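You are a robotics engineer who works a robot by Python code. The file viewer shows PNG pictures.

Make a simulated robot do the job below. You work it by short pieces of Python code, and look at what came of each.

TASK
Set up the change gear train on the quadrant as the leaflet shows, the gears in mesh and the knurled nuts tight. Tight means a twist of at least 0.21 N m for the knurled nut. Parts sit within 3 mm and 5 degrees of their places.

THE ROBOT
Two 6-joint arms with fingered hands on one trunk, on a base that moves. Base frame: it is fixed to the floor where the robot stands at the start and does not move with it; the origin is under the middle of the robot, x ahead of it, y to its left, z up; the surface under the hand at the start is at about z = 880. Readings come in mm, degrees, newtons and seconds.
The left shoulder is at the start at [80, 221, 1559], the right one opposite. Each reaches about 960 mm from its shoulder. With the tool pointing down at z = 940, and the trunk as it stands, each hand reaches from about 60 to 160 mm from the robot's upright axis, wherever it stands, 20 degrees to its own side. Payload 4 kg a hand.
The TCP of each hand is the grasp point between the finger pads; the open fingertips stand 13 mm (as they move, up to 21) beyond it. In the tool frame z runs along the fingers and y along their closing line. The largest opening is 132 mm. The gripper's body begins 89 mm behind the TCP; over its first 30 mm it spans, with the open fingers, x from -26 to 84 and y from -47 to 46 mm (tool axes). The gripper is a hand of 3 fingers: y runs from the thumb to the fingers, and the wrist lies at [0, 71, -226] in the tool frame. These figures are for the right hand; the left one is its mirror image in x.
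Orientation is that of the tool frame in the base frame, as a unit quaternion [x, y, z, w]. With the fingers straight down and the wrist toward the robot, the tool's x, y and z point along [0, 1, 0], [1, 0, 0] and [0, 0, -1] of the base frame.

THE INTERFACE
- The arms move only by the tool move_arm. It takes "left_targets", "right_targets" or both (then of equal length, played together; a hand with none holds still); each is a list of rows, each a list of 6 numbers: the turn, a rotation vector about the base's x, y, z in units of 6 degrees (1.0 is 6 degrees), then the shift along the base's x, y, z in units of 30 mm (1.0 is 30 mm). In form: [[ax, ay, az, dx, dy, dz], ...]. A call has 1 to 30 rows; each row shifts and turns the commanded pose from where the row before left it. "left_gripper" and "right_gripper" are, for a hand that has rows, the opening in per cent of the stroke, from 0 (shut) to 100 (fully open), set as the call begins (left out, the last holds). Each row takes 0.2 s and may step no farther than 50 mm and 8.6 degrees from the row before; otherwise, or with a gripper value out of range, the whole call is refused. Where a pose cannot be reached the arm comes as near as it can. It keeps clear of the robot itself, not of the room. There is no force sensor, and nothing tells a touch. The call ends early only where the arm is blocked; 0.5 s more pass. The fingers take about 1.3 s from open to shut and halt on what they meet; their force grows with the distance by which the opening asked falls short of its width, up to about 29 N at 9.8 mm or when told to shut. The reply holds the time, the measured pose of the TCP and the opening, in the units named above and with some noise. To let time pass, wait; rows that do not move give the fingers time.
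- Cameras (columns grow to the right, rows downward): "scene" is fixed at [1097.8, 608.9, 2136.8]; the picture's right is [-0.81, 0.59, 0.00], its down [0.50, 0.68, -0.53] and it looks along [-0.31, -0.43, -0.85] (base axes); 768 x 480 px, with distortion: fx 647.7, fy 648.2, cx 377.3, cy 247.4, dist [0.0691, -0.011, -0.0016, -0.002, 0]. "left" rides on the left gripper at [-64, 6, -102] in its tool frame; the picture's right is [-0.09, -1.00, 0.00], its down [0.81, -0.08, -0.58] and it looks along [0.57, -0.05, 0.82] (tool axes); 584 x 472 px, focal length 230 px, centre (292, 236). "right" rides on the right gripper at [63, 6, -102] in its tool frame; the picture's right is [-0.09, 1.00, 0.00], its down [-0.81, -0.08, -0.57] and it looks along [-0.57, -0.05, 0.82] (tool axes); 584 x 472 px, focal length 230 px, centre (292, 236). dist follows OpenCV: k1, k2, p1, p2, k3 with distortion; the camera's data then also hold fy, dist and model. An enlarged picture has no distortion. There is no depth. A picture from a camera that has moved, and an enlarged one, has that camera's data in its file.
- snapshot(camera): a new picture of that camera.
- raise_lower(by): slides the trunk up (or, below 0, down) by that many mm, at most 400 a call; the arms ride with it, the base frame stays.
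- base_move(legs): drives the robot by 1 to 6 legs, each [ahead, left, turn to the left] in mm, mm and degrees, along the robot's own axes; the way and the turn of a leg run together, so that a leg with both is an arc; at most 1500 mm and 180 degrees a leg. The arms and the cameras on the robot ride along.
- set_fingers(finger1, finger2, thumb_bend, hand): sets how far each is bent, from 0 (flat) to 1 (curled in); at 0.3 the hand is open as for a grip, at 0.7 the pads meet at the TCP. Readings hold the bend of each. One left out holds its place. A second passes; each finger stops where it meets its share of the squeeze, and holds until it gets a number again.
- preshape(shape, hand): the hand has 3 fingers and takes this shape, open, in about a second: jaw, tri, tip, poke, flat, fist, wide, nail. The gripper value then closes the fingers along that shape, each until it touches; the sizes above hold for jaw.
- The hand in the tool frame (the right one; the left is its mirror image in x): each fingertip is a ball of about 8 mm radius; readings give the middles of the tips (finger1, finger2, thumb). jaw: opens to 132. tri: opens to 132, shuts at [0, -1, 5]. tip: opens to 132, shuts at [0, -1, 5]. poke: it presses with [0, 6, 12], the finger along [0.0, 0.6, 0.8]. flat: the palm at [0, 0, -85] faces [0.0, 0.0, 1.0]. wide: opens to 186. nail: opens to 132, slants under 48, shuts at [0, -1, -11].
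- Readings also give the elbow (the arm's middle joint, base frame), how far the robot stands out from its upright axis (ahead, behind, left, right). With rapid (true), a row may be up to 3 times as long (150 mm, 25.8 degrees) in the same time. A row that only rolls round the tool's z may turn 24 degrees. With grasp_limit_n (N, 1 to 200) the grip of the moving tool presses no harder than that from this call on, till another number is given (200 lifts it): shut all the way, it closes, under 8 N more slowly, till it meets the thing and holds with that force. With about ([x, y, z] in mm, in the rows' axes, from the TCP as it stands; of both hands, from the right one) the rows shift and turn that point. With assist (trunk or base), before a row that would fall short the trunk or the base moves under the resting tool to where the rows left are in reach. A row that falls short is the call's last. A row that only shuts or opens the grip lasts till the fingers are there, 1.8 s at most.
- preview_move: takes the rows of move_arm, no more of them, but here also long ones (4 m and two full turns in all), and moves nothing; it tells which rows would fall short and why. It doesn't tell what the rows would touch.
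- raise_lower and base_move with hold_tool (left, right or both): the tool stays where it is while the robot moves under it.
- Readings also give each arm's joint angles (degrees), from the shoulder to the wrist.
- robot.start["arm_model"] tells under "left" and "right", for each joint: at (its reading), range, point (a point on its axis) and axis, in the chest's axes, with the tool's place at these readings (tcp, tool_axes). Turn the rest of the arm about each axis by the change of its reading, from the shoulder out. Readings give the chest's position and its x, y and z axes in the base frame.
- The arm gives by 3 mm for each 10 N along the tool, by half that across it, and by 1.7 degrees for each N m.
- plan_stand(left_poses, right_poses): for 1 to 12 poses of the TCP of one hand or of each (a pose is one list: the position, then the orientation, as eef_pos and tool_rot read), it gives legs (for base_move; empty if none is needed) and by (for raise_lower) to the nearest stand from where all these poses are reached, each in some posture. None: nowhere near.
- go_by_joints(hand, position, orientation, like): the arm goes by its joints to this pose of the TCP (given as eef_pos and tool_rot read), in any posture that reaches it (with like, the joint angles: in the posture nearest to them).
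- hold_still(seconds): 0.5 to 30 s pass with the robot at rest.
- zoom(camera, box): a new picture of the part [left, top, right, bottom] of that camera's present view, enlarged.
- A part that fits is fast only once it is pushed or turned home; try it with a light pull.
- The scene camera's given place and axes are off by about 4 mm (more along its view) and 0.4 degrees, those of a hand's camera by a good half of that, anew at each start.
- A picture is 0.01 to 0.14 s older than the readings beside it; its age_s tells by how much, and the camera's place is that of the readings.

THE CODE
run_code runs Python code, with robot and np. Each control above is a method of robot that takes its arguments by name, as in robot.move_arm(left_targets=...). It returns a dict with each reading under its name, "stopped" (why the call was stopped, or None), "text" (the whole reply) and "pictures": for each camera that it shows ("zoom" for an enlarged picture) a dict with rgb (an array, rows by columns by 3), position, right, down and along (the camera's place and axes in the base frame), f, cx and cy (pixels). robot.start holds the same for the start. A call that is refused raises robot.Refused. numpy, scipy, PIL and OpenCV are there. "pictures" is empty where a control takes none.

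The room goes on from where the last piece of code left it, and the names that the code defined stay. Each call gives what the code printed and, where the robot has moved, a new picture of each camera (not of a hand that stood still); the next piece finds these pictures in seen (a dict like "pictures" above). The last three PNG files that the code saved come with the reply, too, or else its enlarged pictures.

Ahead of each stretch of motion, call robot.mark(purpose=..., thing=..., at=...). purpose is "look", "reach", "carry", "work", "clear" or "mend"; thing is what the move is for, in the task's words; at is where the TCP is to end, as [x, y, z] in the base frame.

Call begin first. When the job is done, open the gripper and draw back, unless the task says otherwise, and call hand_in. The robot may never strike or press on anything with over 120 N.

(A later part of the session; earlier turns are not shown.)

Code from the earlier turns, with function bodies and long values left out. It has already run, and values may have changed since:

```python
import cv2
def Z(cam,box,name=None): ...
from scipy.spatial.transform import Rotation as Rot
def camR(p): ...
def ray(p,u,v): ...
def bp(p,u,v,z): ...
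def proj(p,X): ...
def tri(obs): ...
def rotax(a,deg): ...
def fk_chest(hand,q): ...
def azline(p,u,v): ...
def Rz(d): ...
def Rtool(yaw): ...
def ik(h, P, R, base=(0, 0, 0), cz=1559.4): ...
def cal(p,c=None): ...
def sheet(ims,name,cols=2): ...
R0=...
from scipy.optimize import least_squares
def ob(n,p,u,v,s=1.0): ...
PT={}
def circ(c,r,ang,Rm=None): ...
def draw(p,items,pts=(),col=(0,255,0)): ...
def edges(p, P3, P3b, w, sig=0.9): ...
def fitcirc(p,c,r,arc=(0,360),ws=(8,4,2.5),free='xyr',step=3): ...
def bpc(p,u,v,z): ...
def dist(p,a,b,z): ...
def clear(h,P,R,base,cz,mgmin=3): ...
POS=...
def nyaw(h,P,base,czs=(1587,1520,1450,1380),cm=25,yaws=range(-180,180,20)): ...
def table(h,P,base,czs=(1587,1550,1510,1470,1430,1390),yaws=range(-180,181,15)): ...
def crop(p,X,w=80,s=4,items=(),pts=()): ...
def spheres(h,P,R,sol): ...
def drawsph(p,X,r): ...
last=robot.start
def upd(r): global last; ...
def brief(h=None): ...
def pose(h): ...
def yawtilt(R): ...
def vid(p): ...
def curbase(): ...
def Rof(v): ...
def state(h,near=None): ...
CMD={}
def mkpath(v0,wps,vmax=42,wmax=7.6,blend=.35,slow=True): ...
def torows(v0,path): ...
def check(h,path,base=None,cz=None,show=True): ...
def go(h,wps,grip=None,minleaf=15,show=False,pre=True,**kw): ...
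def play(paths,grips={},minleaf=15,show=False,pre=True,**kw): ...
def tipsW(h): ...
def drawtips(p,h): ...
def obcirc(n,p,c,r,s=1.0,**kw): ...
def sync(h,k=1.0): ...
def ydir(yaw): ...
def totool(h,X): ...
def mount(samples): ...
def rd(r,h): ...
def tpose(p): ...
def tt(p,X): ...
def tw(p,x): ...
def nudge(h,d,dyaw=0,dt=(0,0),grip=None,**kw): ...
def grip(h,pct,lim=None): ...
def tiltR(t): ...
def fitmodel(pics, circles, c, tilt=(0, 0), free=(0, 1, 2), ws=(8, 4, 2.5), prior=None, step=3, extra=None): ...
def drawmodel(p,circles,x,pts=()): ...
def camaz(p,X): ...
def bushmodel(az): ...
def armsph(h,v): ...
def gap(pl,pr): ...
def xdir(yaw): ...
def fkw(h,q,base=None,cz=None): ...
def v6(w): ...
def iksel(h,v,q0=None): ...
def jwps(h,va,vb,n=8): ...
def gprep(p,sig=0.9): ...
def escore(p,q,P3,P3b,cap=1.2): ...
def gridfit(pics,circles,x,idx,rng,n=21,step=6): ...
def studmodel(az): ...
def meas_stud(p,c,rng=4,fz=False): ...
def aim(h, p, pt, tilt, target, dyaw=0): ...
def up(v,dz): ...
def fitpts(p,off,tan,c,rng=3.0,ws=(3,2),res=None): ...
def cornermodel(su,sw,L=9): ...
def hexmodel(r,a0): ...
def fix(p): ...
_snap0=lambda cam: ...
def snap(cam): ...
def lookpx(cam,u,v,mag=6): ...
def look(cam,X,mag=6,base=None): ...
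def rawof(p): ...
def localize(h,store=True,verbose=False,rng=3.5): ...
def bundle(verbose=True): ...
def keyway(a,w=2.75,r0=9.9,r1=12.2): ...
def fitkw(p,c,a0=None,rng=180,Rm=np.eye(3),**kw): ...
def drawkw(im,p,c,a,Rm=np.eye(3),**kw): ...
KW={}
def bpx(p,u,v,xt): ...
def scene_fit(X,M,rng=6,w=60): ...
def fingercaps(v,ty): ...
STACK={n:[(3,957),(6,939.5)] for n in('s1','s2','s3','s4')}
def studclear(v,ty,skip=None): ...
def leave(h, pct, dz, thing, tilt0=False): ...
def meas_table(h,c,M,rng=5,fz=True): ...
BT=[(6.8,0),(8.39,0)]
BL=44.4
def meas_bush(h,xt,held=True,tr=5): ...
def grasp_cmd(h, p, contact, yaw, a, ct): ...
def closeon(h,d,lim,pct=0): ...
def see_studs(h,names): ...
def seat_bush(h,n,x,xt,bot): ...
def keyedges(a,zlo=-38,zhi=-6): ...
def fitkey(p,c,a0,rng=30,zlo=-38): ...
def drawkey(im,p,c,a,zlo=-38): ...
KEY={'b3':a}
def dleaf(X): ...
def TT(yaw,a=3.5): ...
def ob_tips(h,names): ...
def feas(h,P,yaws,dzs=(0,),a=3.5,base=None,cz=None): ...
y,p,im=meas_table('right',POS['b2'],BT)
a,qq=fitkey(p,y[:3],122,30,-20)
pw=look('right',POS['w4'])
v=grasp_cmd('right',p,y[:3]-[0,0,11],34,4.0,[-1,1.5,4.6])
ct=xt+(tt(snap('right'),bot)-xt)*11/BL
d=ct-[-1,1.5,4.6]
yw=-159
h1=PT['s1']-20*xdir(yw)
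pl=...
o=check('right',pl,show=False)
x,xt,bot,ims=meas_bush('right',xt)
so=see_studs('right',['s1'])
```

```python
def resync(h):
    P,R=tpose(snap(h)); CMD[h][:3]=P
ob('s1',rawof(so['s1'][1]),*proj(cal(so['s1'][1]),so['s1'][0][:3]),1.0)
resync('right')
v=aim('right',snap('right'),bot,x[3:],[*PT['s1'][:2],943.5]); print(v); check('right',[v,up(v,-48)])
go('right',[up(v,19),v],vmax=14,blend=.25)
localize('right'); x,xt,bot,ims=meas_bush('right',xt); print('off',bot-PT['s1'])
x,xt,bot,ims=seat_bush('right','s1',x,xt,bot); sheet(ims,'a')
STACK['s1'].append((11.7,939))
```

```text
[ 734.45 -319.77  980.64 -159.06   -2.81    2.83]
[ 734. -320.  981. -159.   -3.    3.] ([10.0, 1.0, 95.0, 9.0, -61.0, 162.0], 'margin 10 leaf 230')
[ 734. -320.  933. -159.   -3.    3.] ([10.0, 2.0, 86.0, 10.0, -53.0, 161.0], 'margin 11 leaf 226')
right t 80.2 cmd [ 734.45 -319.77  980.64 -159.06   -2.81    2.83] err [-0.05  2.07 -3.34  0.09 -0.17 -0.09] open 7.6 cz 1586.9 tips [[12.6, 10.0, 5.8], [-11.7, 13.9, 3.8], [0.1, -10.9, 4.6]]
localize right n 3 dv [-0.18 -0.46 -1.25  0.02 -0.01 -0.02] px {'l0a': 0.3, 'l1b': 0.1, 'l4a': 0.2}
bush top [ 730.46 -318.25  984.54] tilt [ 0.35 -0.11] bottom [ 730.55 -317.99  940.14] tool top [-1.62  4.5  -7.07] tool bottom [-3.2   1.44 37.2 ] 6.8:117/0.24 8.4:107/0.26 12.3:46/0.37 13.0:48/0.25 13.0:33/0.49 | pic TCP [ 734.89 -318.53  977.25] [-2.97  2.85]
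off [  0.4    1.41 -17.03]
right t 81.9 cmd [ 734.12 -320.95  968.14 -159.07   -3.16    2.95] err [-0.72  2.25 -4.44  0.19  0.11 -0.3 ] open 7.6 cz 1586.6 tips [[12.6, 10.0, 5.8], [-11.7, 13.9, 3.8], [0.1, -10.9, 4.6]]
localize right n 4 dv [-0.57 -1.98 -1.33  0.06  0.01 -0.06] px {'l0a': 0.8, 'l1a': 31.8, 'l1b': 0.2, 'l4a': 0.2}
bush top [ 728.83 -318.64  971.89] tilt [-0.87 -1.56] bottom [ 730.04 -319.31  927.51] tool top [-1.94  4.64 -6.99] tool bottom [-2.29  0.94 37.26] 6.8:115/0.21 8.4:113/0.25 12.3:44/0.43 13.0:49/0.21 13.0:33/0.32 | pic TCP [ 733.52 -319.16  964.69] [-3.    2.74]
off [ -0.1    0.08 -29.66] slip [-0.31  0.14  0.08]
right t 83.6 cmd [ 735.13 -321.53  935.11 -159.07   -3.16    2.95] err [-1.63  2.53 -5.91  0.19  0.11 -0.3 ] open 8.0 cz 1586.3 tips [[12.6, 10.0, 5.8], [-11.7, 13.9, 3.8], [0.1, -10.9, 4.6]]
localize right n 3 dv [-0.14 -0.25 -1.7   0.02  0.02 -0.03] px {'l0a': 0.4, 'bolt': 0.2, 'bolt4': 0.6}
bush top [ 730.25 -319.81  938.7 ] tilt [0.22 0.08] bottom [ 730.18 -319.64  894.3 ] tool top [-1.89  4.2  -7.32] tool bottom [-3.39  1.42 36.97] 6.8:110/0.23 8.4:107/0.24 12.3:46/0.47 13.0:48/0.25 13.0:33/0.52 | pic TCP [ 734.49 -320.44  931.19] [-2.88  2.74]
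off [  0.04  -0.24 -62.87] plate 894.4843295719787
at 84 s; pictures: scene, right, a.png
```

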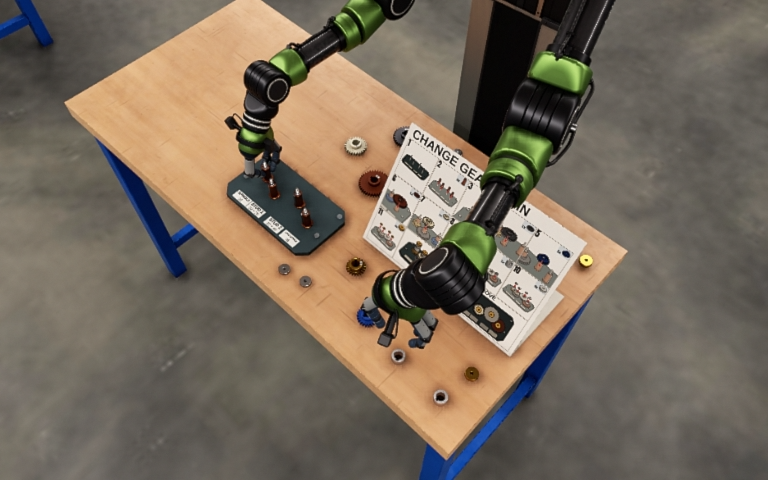

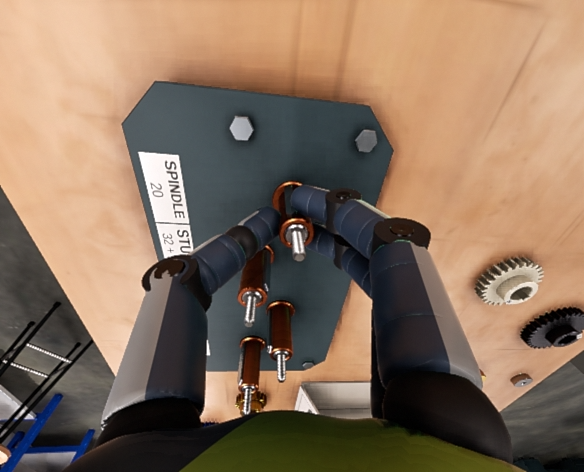

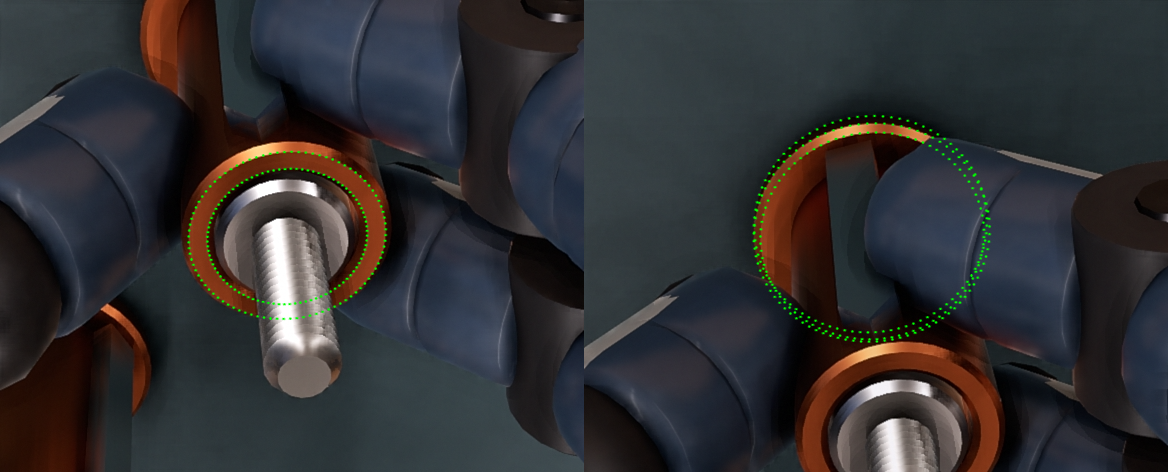

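```python
def tooth(z,inset=0.,back=.15,n=5):
    rp=z; rb=rp*np.cos(np.radians(20)); inv=lambda r:(lambda a:np.tan(a)-a)(np.arccos(np.clip(rb/r,0,1)))
    half=lambda r:(np.pi/2-back)/rp+inv(rp)-inv(np.maximum(r,rb))-inset*1.08/r
    rs=np.linspace(z-2.5+inset+.4,z+2-inset-.15,n); P=[];T=[]
    for s in(-1,1):
        for r in rs:
            f=lambda r:np.array([r*np.cos(half(r)),s*r*np.sin(half(r)),0]); P.append(f(r)); t=f(r+.01)-f(r-.01); T.append(t/np.linalg.norm(t))
    P.append([z+2-inset,0,0]);T.append([0,1,0])
    for da in(-.3,.3):
        a=np.pi/z+da/z; r=z-2.5+inset*-1; P.append([r*np.cos(a),r*np.sin(a),0]);T.append([-np.sin(a),np.cos(a),0])
    return np.array(P),np.array(T,float)
def gearpts(z,ph,inset=0.,dz=-10,n=5):
    P,T=tooth(z,inset,n=n); Rs=Rot.from_euler('z',(ph+np.arange(z)*360/z)[:,None],degrees=True).as_matrix()
    return (Rs@P.T).transpose(0,2,1).reshape(-1,3)+[0,0,dz],(Rs@T.T).transpose(0,2,1).reshape(-1,3)
def dots(im,p,X,col=(255,255,0),s=10):
    for u,v in proj(cal(p),X):
        if abs(u)<5000 and abs(v)<5000: cv2.circle(im,(int(u*16),int(v*16)),s,col,-1,cv2.LINE_AA,4)
    return im
ims=[]
for n,pp,z in[('g32',Rg32,32),('g40',Rg40,40),('g36',R0['g36'],36)]:
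    pp=fix(pp); M=[(9.85,0),(13.9,0)]; y=gridfit(pp,M,np.r_[POS[n][:2],900],(0,1),3,33); y,inf=fitmodel(pp,M,y[:3],free=(0,1),ws=(3,2)); c=y[:3]; q=cal(pp)
    kw=fitkw(pp,c,KW[n],15,w=3.3,r0=10,r1=12.5)[0]
    best=[]
    for dz in np.arange(-12,-7.9,.5):
      for ins in(0,.4):
        for ph in np.arange(0,360/z,.5):
            o,t=gearpts(z,kw+ph,ins,dz,3); best.append((escore(pp,q,c+o,c+o+.1*t,2.5),dz,ins,ph))
    best.sort(reverse=True); print(n,kw,360/z,np.round(best[:3],2).tolist()); _,dz,ins,ph=best[0]
    cp=crop(pp,c+[0,0,-10],w=290,s=1.5); ims.append(drawkw(dots(drawmodel(cp,M,y),cp,c+gearpts(z,kw+ph,ins,dz)[0]),cp,c,kw,w=3.3,r0=10,r1=12.5))
sheet(ims[:2],'a')
```

```text
g32 -36.80000000000001 11.25 [[512.93, -10.5, 0.0, 2.5], [423.32, -10.0, 0.0, 2.5], [422.3, -10.5, 0.0, 2.0]]
g40 136.5 9.0 [[675.36, -10.5, 0.0, 5.0], [641.39, -10.0, 0.4, 5.0], [596.68, -10.5, 0.0, 5.5]]
g36 -79.6 10.0 [[170.34, -10.5, 0.0, 9.5], [156.07, -10.0, 0.0, 9.5], [148.3, -10.5, 0.0, 0.0]]
at 84 s; pictures: a.png
```

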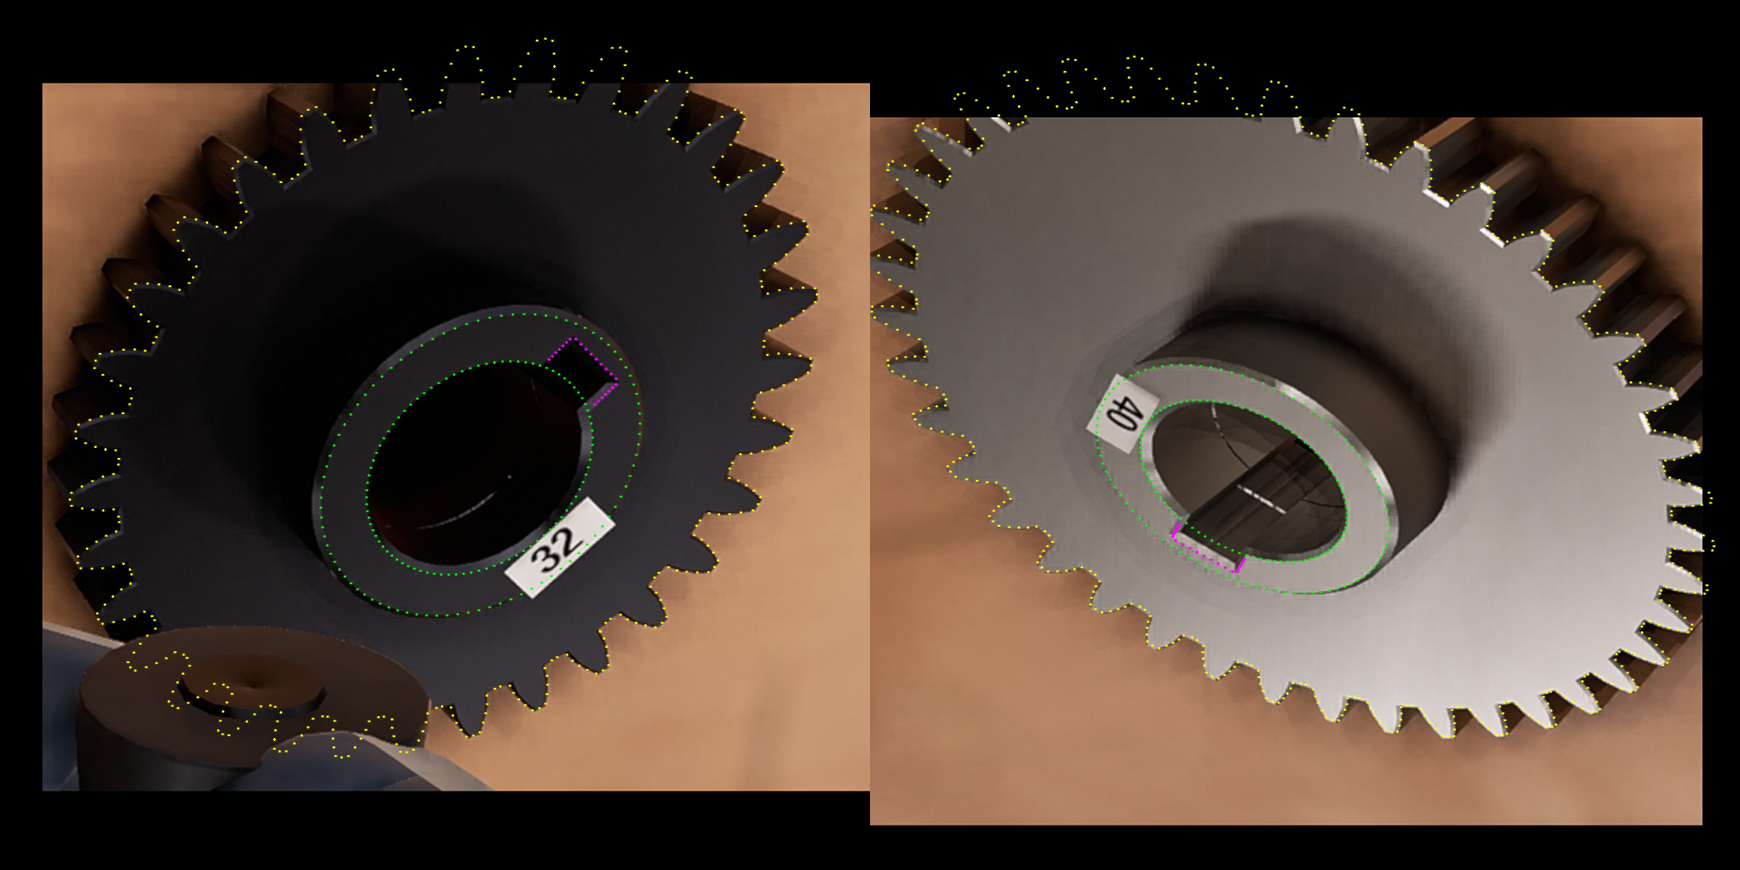

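```python
def fingermask(p,X,h=None):
    # True where the world points X are not hidden by the fingers of the camera's own hand
    h=p['cam']
    if h=='scene': return np.ones(len(X),bool)
    T=np.array(last[h+'_fingertips']); S=[];r=[]
    for t in T:
        sg=np.sign(t[1]); ty=abs(t[1]); j2=np.array([t[0],sg*(ty+16),-13]); j1=np.array([t[0],sg*(41+(ty-11)*.62),-48]); j0=np.array([t[0],sg*38,-95])
        for a,b,rr in[(t,j2,9.6),(j2,j1,12.5),(j1,j0,14)]:
            for k in np.linspace(0,1,9): S.append(a*(1-k)+b*k); r.append(rr)
    P,R=tpose(p); S=P+np.array(S)@R.T; o=cal(p)['position']; d=X-o; L=np.linalg.norm(d,axis=1); d/=L[:,None]
    t=d@(S-o).T; dist=np.sqrt(np.maximum(((S-o)**2).sum(1)[None]-t*t,0))
    return ~((dist<np.array(r))&(t<L[:,None]+6)).any(1)
def poseR(x): return tiltR(x[3:5])@Rz(x[5])
def vis_mask(p,x,o,hub=(14.6,0,10)):
    # points of the disc hidden behind the hub
    R=poseR(x); cam=R.T@(cal(p)['position']-x[:3]); ok=np.ones(len(o),bool); low=o[:,2]<-1
    for z in np.linspace(-hub[2]+1,0,4):
        k=(z-o[:,2])/(cam[2]-o[:,2]); xy=o[:,:2]+(cam[:2]-o[:,:2])*k[:,None]; ok&=~(low&(k>0)&(np.linalg.norm(xy,axis=1)<hub[0]+.3))
    return ok
def fitpose(sets,x,free,ws=(4,2.5,2),prior=None,mask=None):
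    # sets: (picture, offsets, tangents, weight); x=(c,tilt,turn)
    x=np.array(x,float); free=list(free)
    for w in ws:
        D=[]
        for p,o,t,wt in sets:
            R=poseR(x); X=x[:3]+o@R.T; E,n,ok,g=edges(p,X,X+.05*t@R.T,w); ok&=fingermask(p,X)
            if mask: ok&=mask(p,x,o)
            if ok.sum()>2: D.append((cal(p),o[ok],E[ok],n[ok],wt))
        def f(z):
            y=x.copy(); y[free]=z; R=poseR(y)
            r=[((proj(q,y[:3]+o@R.T)-E)*n).sum(1)*wt for q,o,E,n,wt in D]
            return np.concatenate(r+([prior(y)] if prior else []))
        s=least_squares(f,x[free],loss='cauchy',f_scale=max(.45,w/5)); x[free]=s.x
    i=0;info=[]
    for q,o,E,n,wt in D: info.append('%d/%.2f'%(len(o),np.median(abs(s.fun[i:i+len(o)]))/wt)); i+=len(o)
    return x,' '.join(info)
def ring(r,dz,step=3,arc=(0,360)):
    a=np.arange(arc[0],arc[1],step); o=circ([0,0,dz],r,a); return o,np.c_[-np.sin(np.radians(a)),np.cos(np.radians(a)),0*a]
def cat(*L): return np.concatenate([l[0] for l in L]),np.concatenate([l[1] for l in L])
def search(p,o,t,xs,cap=2.5,mask=None):
    q=cal(p); R=poseR(xs[len(xs)//2]); m=fingermask(p,xs[len(xs)//2][:3]+o@R.T)
    if mask: m&=mask(p,xs[len(xs)//2],o)
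    o,t=o[m],t[m]; s=np.array([escore(p,q,x[:3]+o@poseR(x).T,x[:3]+(o+.1*t)@poseR(x).T,cap) for x in xs]); return np.array(xs[s.argmax()]),s
def around(x,i,j,rng,n): g=np.linspace(-rng,rng,n); E=np.eye(6); return [np.array(x,float)+a*E[i]+b*E[j] for a in g for b in g]
KWP=dict(w=3.3,r0=10,r1=12.5)
HUB=cat(ring(9.85,0,3,(24,336)),ring(13.9,0,3))
TPH={}
def meas_gear(h,z,c,kw,rng=4,tr=0,kr=15,free=(0,1,2,3,4,5),name=None):
    # pose x=(hub top centre, tilt, keyway direction); TPH[z] = tooth angle from the keyway
    b=snap(h); c=np.array(c,float); q=cal(b); p=look(h,c,base=b)
    uv=proj(q,circ(c-[0,0,10],z+6,np.arange(0,360,20))); ext=uv.max(0)-uv.min(0); H,W=b['rgb'].shape[:2]; mag=min(6,W/ext[0],H/ext[1]); pt=lookpx(h,*(uv.max(0)+uv.min(0))/2,mag)
    x=np.r_[c,0,0,kw]; o,t=cat(ring(9.85,0,10,(24,336)),ring(13.9,0,10))
    x,_=search(p,o,t,around(x,0,1,rng,int(rng*7)|1),1.2); x,_=fitpose([(p,*HUB,1)],x,(0,1,2) if 2 in free else (0,1),(5,3))
    K=keyway(0,**KWP); x,s=search(p,*K,[x+[0,0,0,0,0,a] for a in np.arange(-kr,kr+.01,.25)]); kq=s.max()/max(np.median(s),1e-6); kw=x[5]
    o,t=gearpts(z,0,0,-10.4,3); pit=360/z
    cand=[np.r_[x[:3],a,b_,kw+ph] for a in np.arange(-tr,tr+.01,1.) for b_ in np.arange(-tr,tr+.01,1.) for ph in (np.arange(0,pit,.6) if z not in TPH else TPH[z]+np.arange(-3,3.1,.6))]
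    y,s=search(pt,o,t,cand,mask=vis_mask); ph=y[5]-kw
    G=gearpts(z,ph,0,-10.4); x[3:5]=y[3:5]
    x,inf=fitpose([(p,*HUB,1),(pt,*G,1)],x,free,(4,2.5,2),mask=vis_mask)
    th=x[5]+ph; new=(th-kw)%pit
    if z in TPH: new=TPH[z]+(th-kw-TPH[z]+pit/2)%pit-pit/2; x[5]=th-TPH[z]
    else: TPH[z]=new; x[5]=th-new
    bot=x[:3]+poseR(x)@[0,0,-20]
    print('gear',z,'top',x[:3],'tilt',x[3:5],'keyway %.2f (seen %.2f q%.1f) tooth-phase %.2f/%.2f'%(x[5],kw,kq,TPH[z],new),'bottom',bot,inf,('tool %s TCP %s'%(tt(p,x[:3]),tpose(p)[0]) if h!='scene' else ''))
    R=poseR(x); G=gearpts(z,TPH[z],0,-10.4)
    return x,p,[dots(dots(p['rgb'].copy(),p,x[:3]+HUB[0]@R.T,(0,255,0)),p,x[:3]+K[0]@R.T,(255,0,255)),dots(pt['rgb'].copy(),pt,x[:3]+G[0]@R.T)]
def meas_key(h,n,a0,rng=25,zlo=-36):
    c=np.r_[PT[n][:2],PT['pc1'][2]+BL]; p=look(h,c-[0,0,15]); x,inf=fitmodel(p,[(8.39,0)],c,free=(0,1),ws=(5,3))
    if np.linalg.norm(x[:2]-c[:2])<.8: c=x[:3]
    a,qq=fitkey(p,c,a0,rng,zlo); print('key',n,a,'q %.1f'%qq,x[:2]-PT[n][:2],'cam az %.0f'%camaz(p,c)); return a,drawkey(p['rgb'].copy(),p,c,a,zlo)
resync('right'); leave('right',17,54,'bush')
localize('right'); resync('right')
a1,i1=meas_key('right','s1',-65); a2,i2=meas_key('right','s2',-132); a3,i3=meas_key('scene','s3',-9);a4,i4=meas_key('scene','s4',-18)
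sheet([i1,i2,i3[:472,92:676],i4[:472,92:676]],'a'); KEY.update(s1=a1,s2=a2,s3=a3,s4=a4)
```

```text
right t 85.6 cmd [ 734.49 -320.44  985.19 -159.07   -3.16    2.95] err [-1.09  0.24 -4.49  0.19  0.11 -0.3 ] open 22.3 cz 1586.3 tips [[12.2, 19.1, 5.3], [-11.7, 18.6, 4.8], [-0.3, -19.3, 3.7]]
localize right n 6 dv [-0.41 -0.87 -1.51  0.03 -0.05  0.01] px {'l0a': 0.3, 'l1b': 0.1, 'l4c': 0.2, 'l4a': 0.1, 'l4b': 0.1, 'bolt3': 0.2}
key s1 -61.0 q 6.0 [ 0.03 -0.28] cam az -68
key s2 -134.0 q 2.2 [-0.24  0.06] cam az -85
key s3 -4.5 q 1.6 [0.98 0.64] cam az 65
key s4 -25.0 q 1.5 [0.44 1.29] cam az 64
at 86 s; pictures: scene, right, a.png
```

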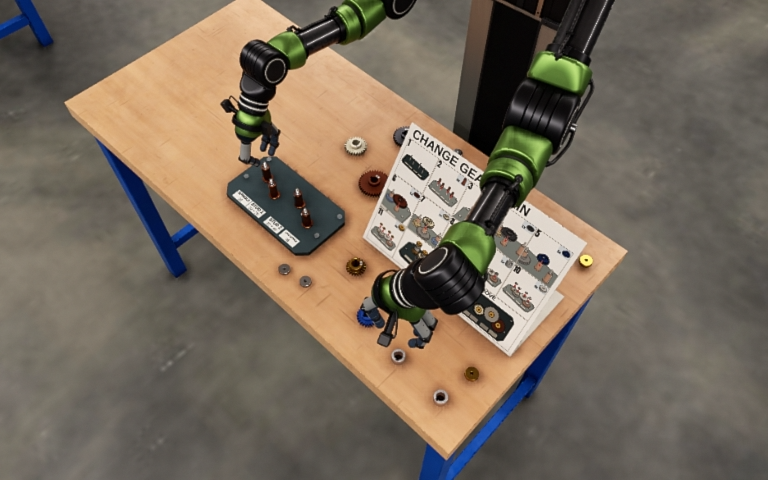

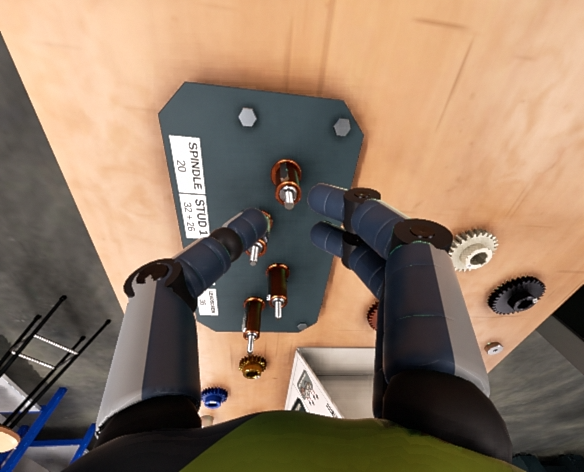

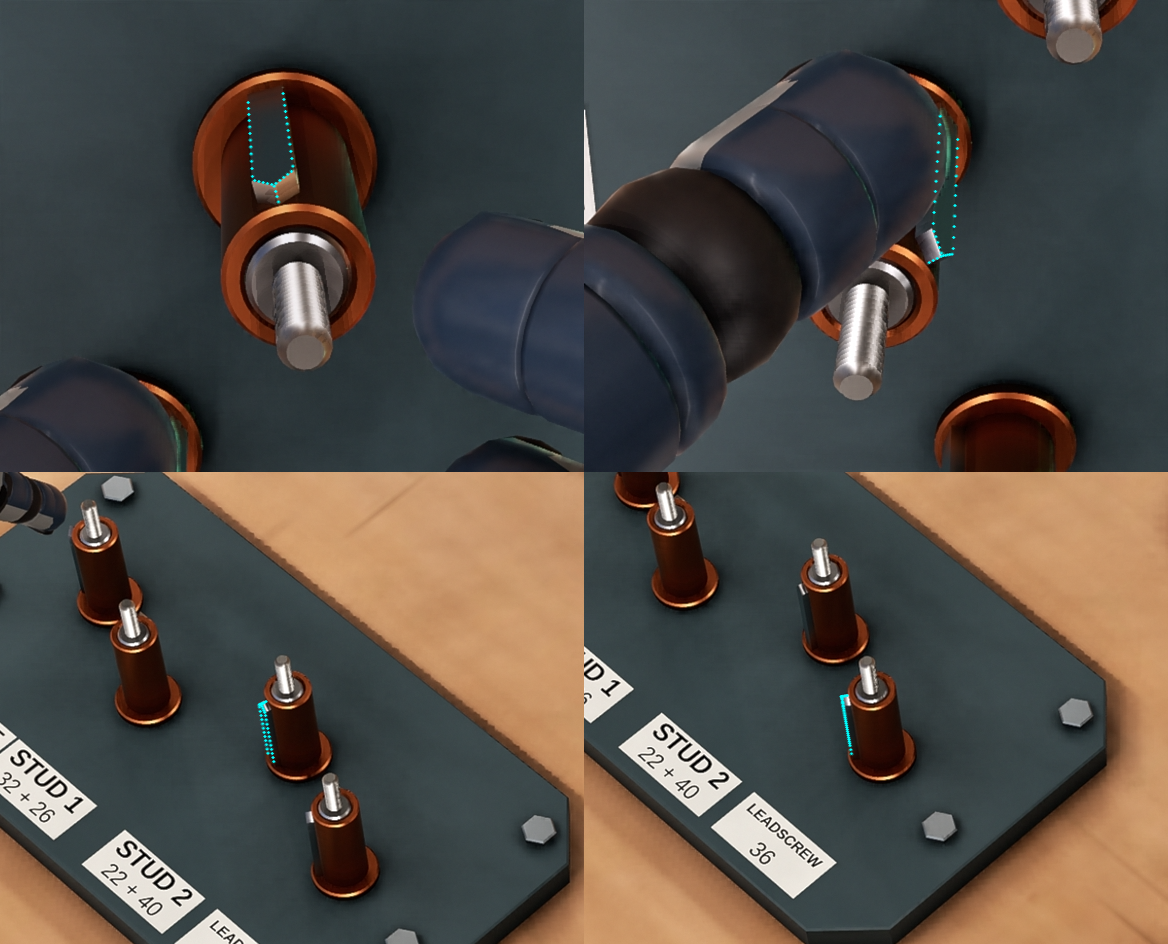

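```python
yw=-123; vh=np.r_[0,0,0,yw,TT(yw,3)]; vh[:3]=POS['g20']-[0,0,2]-Rof(vh)@[-1,1,4.6]
pl=mkpath(CMD['right'],[np.r_[715,-110,985,-132,TT(yw,3)],np.r_[vh[0],vh[1]-8,965,yw,TT(yw,3)],up(vh,32)],wmax=8.4); o=check('right',pl,show=False); print([(round(m),round(c)) for v,q,m,c in o]); print(gap([CMD['left']],pl))
robot.mark(purpose='reach',thing='20-tooth gear',at=[float(a) for a in vh[:3]])
play({'right':pl},{'right':35})
x,p,ims=meas_gear('right',20,POS['g20'],KW['g20'],rng=5,free=(0,1,2,5)); sheet(ims,'a')
```

```text
[(10, 218), (10, 196), (10, 174), (11, 153), (12, 126), (13, 103), (13, 84), (13, 76), (14, 67), (15, 61)]
[388, 388, 376, 346, 310, 275, 243, 213, 199, 202]
right t 88.8 cmd [ 700.91   -1.12  934.54 -123.     -2.52    1.63] err [ 0.99  3.62  1.26  0.01 -0.25 -0.1 ] open 46.1 cz 1587.1 tips [[11.9, 30.9, 5.7], [-11.2, 30.8, 4.9], [0.6, -31.8, 3.6]]
gear 20 top [697.87   0.52 899.69] tilt [0. 0.] keyway -124.50 (seen -124.50 q4.8) tooth-phase 10.64/10.64 bottom [697.87   0.52 879.69] 175/0.25 184/0.48 tool [-1.51  2.04 37.78] TCP [701.3    3.18 937.31]
at 89 s; pictures: scene, right, a.png
```

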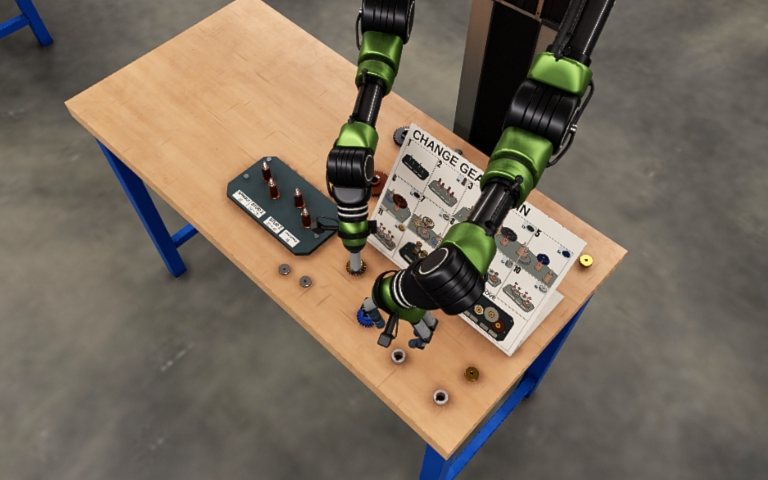

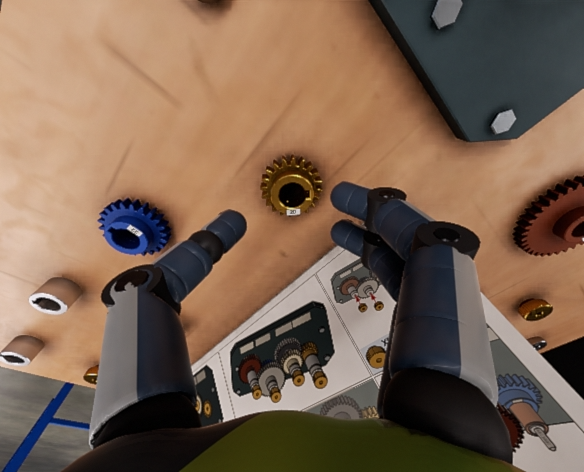

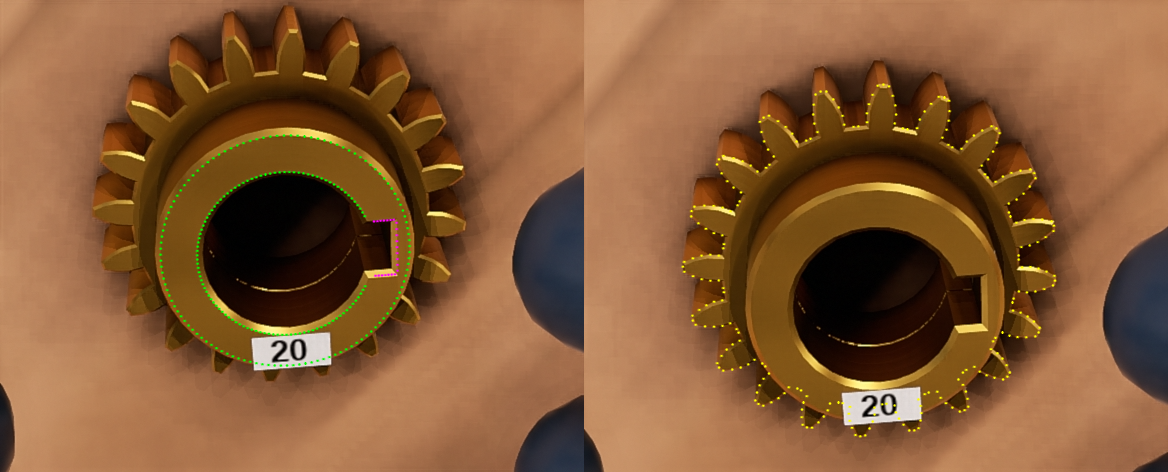

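```python
GC={'right':np.array([-1,1.1,4.6]),'left':np.array([-.4,1.1,4.6])}
v=grasp_cmd('right',p,x[:3]-[0,0,2.0],-123,3,GC['right']); print(v)
go('right',[up(v,12),v],vmax=20)
x,p,ims=meas_gear('right',20,tw(snap('right'),[-1,1.1,2.6]),x[5],free=(0,1,2,5),kr=5); sheet(ims,'a')
print('tips over disc',[round(tw(p,t)[2]-(x[2]-10),2) for t in last['right_fingertips']])
```

```text
[ 699.04   -3.22  899.46 -123.     -2.52    1.63]
right t 90.4 cmd [ 699.04   -3.22  899.46 -123.     -2.52    1.63] err [ 2.36  2.72  4.64  0.01 -0.25 -0.1 ] open 46.1 cz 1587.1 tips [[11.9, 30.9, 5.7], [-11.2, 30.8, 4.9], [0.6, -31.8, 3.6]]
gear 20 top [698.03   1.97 900.13] tilt [0. 0.] keyway -124.46 (seen -124.75 q1.8) tooth-phase 10.64/10.93 bottom [698.03   1.97 880.13] 184/0.24 170/0.27 tool [-2.59  1.13  3.56] TCP [700.91   1.66 903.63]
tips over disc [np.float64(9.41), np.float64(10.16), np.float64(8.29)]
at 90 s; pictures: scene, right, a.png
```

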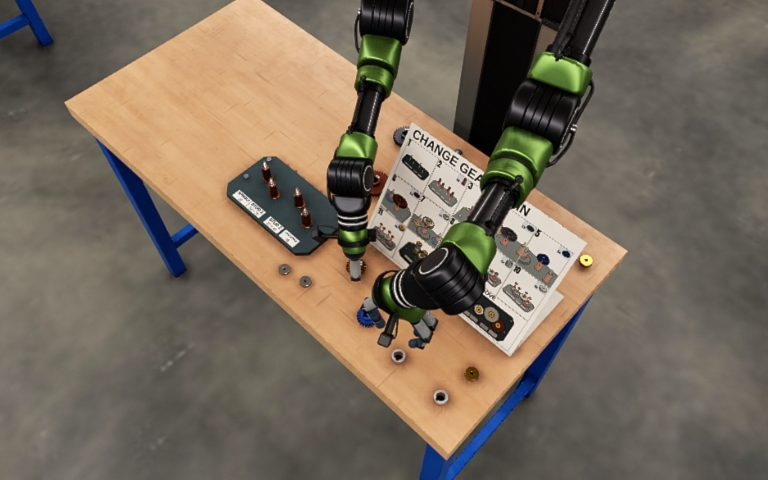

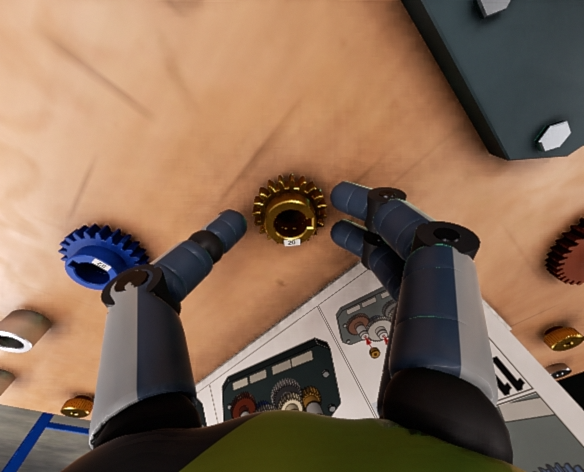

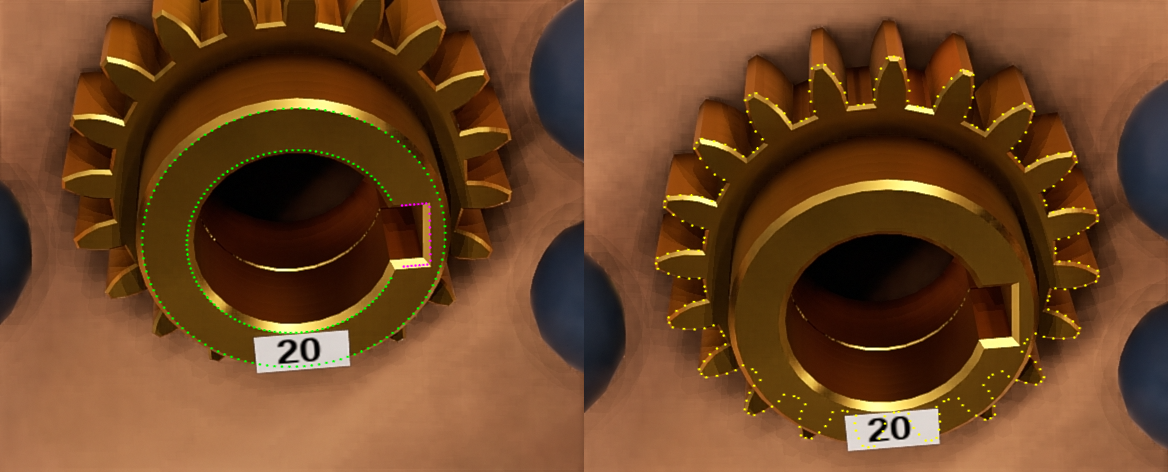

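```python
def settle(h,p,contact,ct):
    P,R=tpose(p); d=np.array(contact)-(P+R@ct); print('nudge',d)
    if np.linalg.norm(d[:2])>.9 or abs(d[2])>.6: nudge(h,d*[.8,.8,1])
settle('right',p,x[:3]-[0,0,2.7],GC['right'])
grip('right',0,12)
xt=np.array([-1,1.1,1.9])
x,p,ims=meas_gear('right',20,tw(snap('right'),xt),x[5],tr=3,kr=8); sheet(ims,'a'); xt=tt(p,x[:3])
print('tips over disc',[round(tw(p,t)[2]-(x[2]-10),2) for t in last['right_fingertips']])
```

```text
nudge [-1.32  0.88 -1.66]
right t 91.1 cmd [ 697.98   -2.51  897.8  -123.     -2.52    1.63] err [ 2.72  2.81  3.5   0.01 -0.25 -0.1 ] open 46.1 cz 1587.1 tips [[11.9, 30.9, 5.7], [-11.2, 30.8, 4.9], [0.6, -31.8, 3.6]]
grip t 92.5 29.5 [[11.9, 20.0, 4.7], [-12.0, 19.5, 5.5], [-0.7, -22.1, 2.5]] None
gear 20 top [699.34   1.08 899.83] tilt [-0.16 -0.14] keyway -124.42 (seen -124.71 q2.0) tooth-phase 10.64/10.93 bottom [699.39   1.02 879.83] 160/0.23 86/0.26 tool [-0.97 -0.82  2.2 ] TCP [699.76  -0.04 902.07]
tips over disc [np.float64(8.59), np.float64(7.74), np.float64(8.6)]
at 93 s; pictures: scene, right, a.png
```

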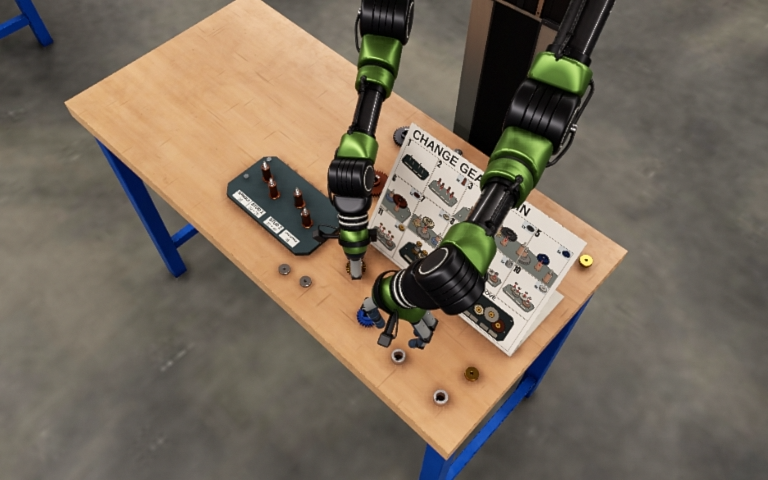

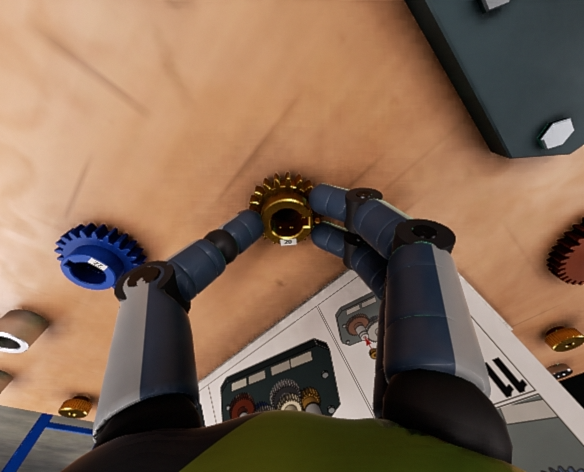

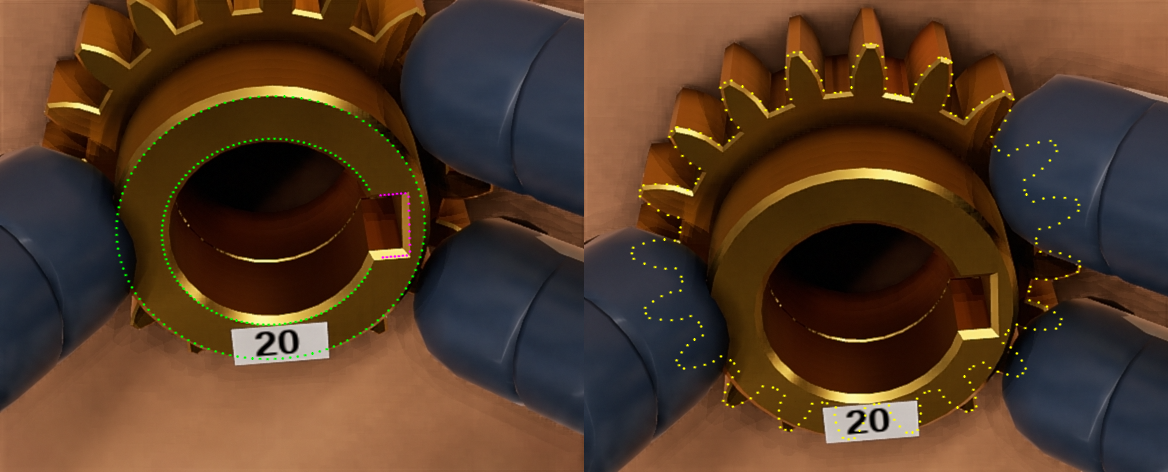

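```python
robot.mark(purpose='carry',thing='20-tooth gear',at=[730,-319,921])
v=CMD['right'].copy()
play({'right':np.array([v,v,up(v,5),up(v,14),up(v,26)])},pre=False)
x,p,ims=meas_gear('right',20,tw(snap('right'),xt),x[5],tr=4,kr=8); sheet(ims,'a'); xt=tt(p,x[:3])
```

```text
right t 94.1 cmd [ 697.98   -2.51  923.8  -123.     -2.52    1.63] err [ 1.02  0.31  2.1  -0.03 -0.04 -0.16] open 28.7 cz 1587.1 tips [[11.9, 20.0, 4.7], [-12.0, 19.5, 5.5], [0.4, -21.3, 3.2]]
gear 20 top [698.97   0.3  925.58] tilt [-0.8  0.2] keyway -124.42 (seen -125.42 q2.0) tooth-phase 10.64/11.64 bottom [698.9    0.02 905.59] 164/0.24 83/0.26 tool [-0.98 -1.01  2.5 ] TCP [699.31  -0.97 928.14]
at 94 s; pictures: scene, right, a.png
```

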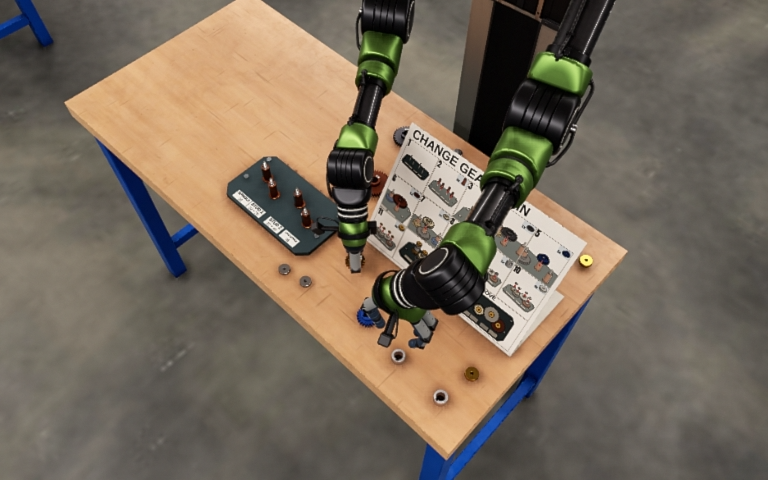

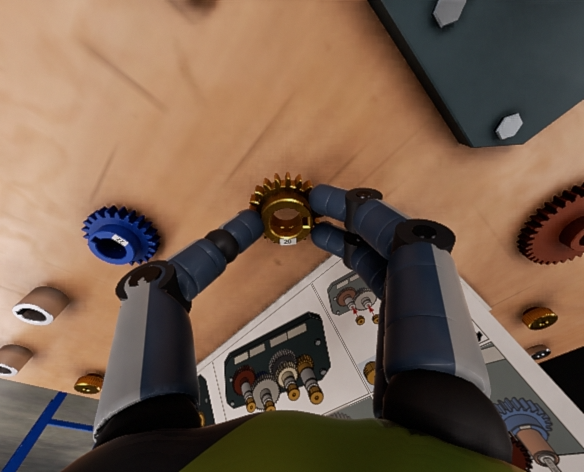

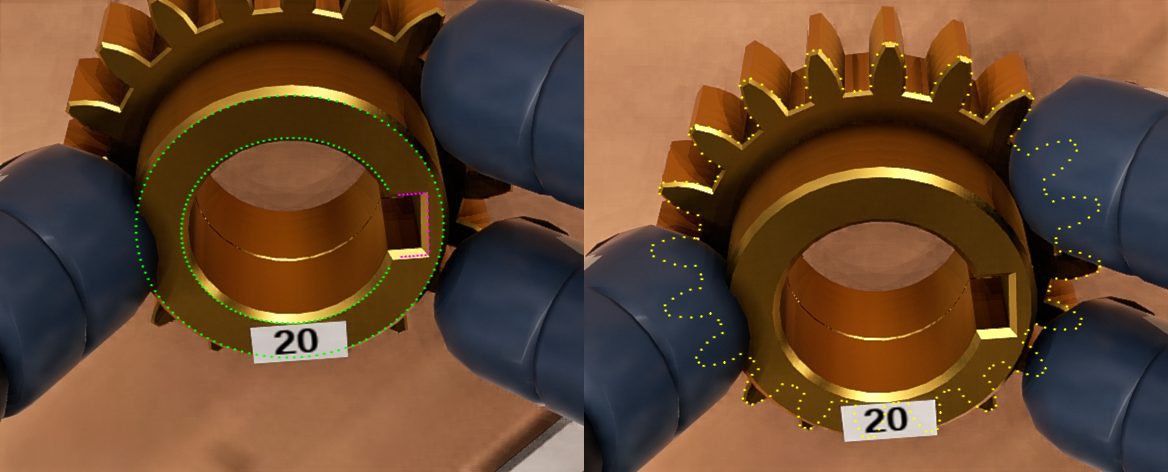

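```python
def hover_for(h,p,x,n,zb,kwdir,L=20):
    dy=(kwdir-x[5]+180)%360-180; bot=x[:3]+poseR(x)@[0,0,-L]
    return aim(h,p,bot,x[3:5],[*PT[n][:2],zb],dy)
resync('right'); v=hover_for('right',p,x,'s1',965,KEY['s1']); print(v)
pl=mkpath(CMD['right'],[np.r_[697,-40,985,-118,TT(-118,3)],np.r_[690,-200,992,-88,TT(-88,3)],v],wmax=8.4); o=check('right',pl,show=False); print([(round(m),round(c)) for v_,q,m,c in o])
play({'right':pl})
localize('right',rng=4.5); resync('right')
x,p,ims=meas_gear('right',20,tw(snap('right'),xt),KEY['s1'],tr=3,kr=8); sheet(ims,'a'); xt=tt(p,x[:3]); print(PT['s1'])
```

```text
[ 731.46 -319.68  987.53  -59.58   -2.05   -0.9 ]
[(17, 64), (22, 75), (34, 85), (43, 102), (35, 116), (27, 134), (19, 159), (12, 188), (6, 221), (4, 233)]
right t 97.1 cmd [ 731.46 -319.68  987.53  -59.58   -2.05   -0.9 ] err [-0.06 -0.52 -0.63 -0.04  0.01  0.1 ] open 0.0 cz 1586.9 tips [[11.7, 2.0, 3.8], [-11.5, 1.8, 3.9], [0.7, -3.1, 1.9]]
localize right n 4 dv [ 0.39  0.54 -0.96 -0.01  0.02 -0.05] px {'l0a': 0.2, 'l1a': 0.2, 'l2a': 0.1, 'bolt3': 0.4}
Traceback (most recent call last):
  File "code85", line 9, in <module>
    x,p,ims=meas_gear('right',20,tw(snap('right'),xt),KEY['s1'],tr=3,kr=8); sheet(ims,'a'); xt=tt(p,x[:3]); print(PT['s1'])
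            ~~~~~~~~~^^^^^^^^^^^^^^^^^^^^^^^^^^^^^^^^^^^^^^^^^^^^^^^^^^^^^
  File "code80", line 54, in meas_gear
    x,_=search(p,o,t,around(x,0,1,rng,int(rng*7)|1),1.2); x,_=fitpose([(p,*HUB,1)],x,(0,1,2) if 2 in free else (0,1),(5,3))
                                                              ~~~~~~~^^^^^^^^^^^^^^^^^^^^^^^^^^^^^^^^^^^^^^^^^^^^^^^^^^^^^^
  File "code80", line 34, in fitpose
    s=least_squares(f,x[free],loss='cauchy',f_scale=max(.45,w/5)); x[free]=s.x
  File "code80", line 33, in f
    return np.concatenate(r+([prior(y)] if prior else []))
           ~~~~~~~~~~~~~~^^^^^^^^^^^^^^^^^^^^^^^^^^^^^^^^^
ValueError: need at least one array to concatenate
at 97 s; pictures: scene, right, 579_zoom.png, 583_zoom.png, 584_zoom.png
```

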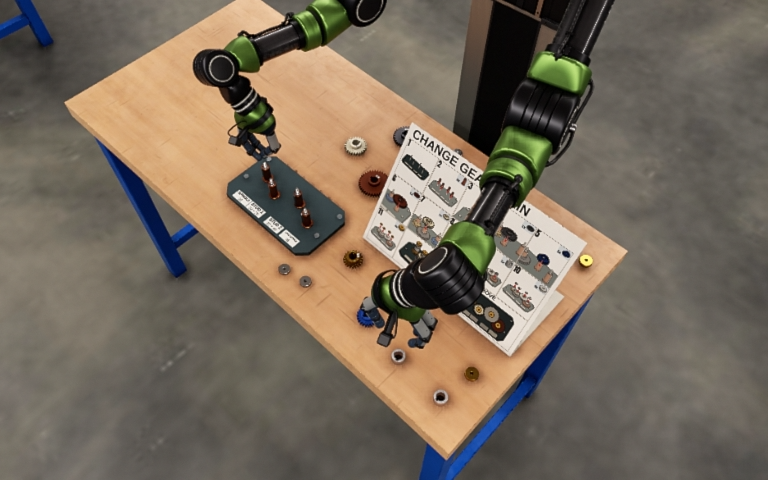

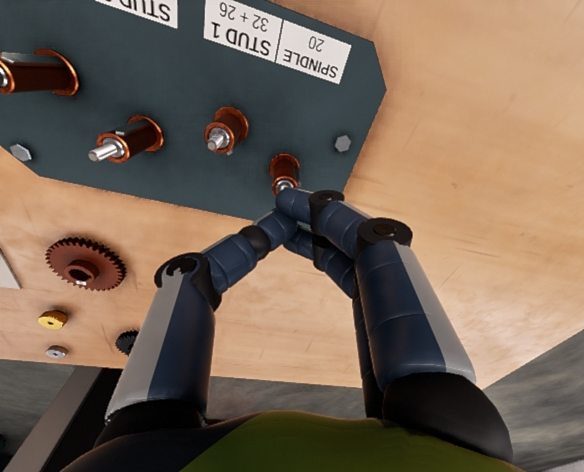

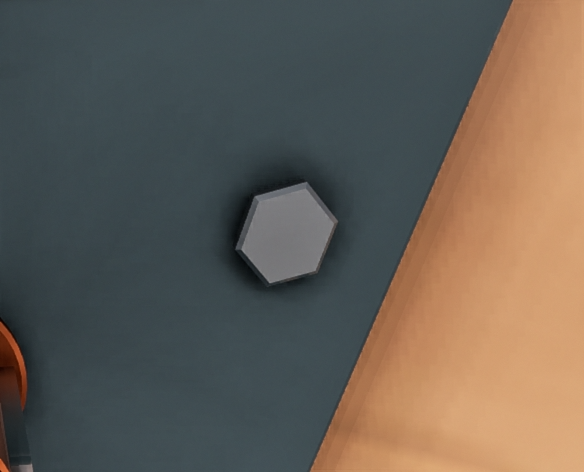

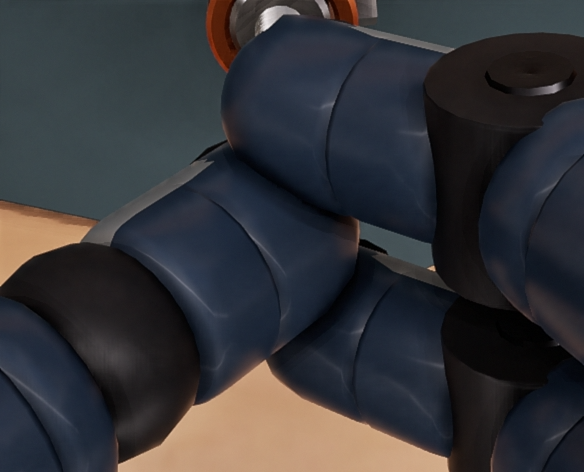

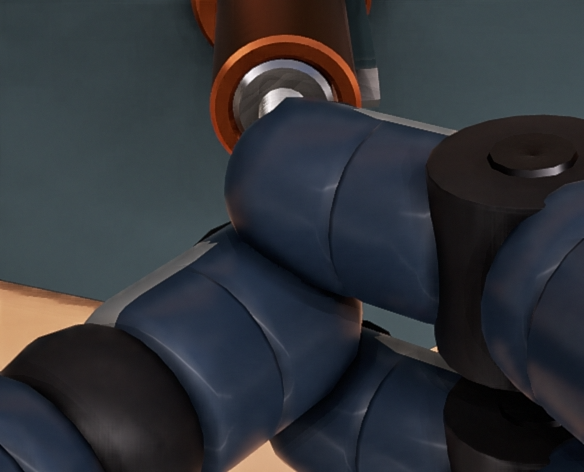

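```python
a3,i3=meas_key('right','s3',-7);a4,i4=meas_key('right','s4',-20);a2,i2=meas_key('right','s2',-134); KEY.update(s2=a2,s3=a3,s4=a4)
TPH0=TPH[20]
xs,ps,ims=meas_gear('scene',20,bpc(seen['scene']|{'cam':'scene'},353,256,900),-124,rng=6,kr=60,free=(0,1,5))
robot.mark(purpose='mend',thing='20-tooth gear',at=[float(xs[0]),float(xs[1]),903])
upd(robot.preshape(shape='nail',hand='right')); brief('right'); print(last['right_bend'])
sheet([i2,i3,i4,ims[0][:472,92:676]],'a')
sheet([snap('right'),look('scene',CMD['right'][:3]+[0,0,20])],'b')
```

```text
key s3 -6.5 q 4.7 [-0.17  0.04] cam az -45
key s4 -27.0 q 6.4 [0.04 0.17] cam az -65
key s2 -134.0 q 1.9 [-0.23 -0.  ] cam az -25
gear 20 top [693.89 -20.48 900.  ] tilt [0. 0.] keyway -120.34 (seen -117.25 q2.8) tooth-phase 10.64/7.55 bottom [693.89 -20.48 880.  ] 129/0.64 199/0.35 
t 98.0 stop None base [152.7, -181.7, 15.4] chest [159.9, -181.5, 1586.9]
 right P [ 729.2 -319.5  986.8] yaw -59.62 tilt [-2.15 -0.82] open 131.0 q [15.0, 13.6, 0.0, 80.3, 34.4, -111.3, 67.6] tips [[12.5, 70.3, 6.0], [-12.0, 69.9, 7.3], [-0.2, -66.9, 6.9]]
[0.32, 0.32, 0.3]
at 98 s; pictures: scene, right, a.png, b.png
```

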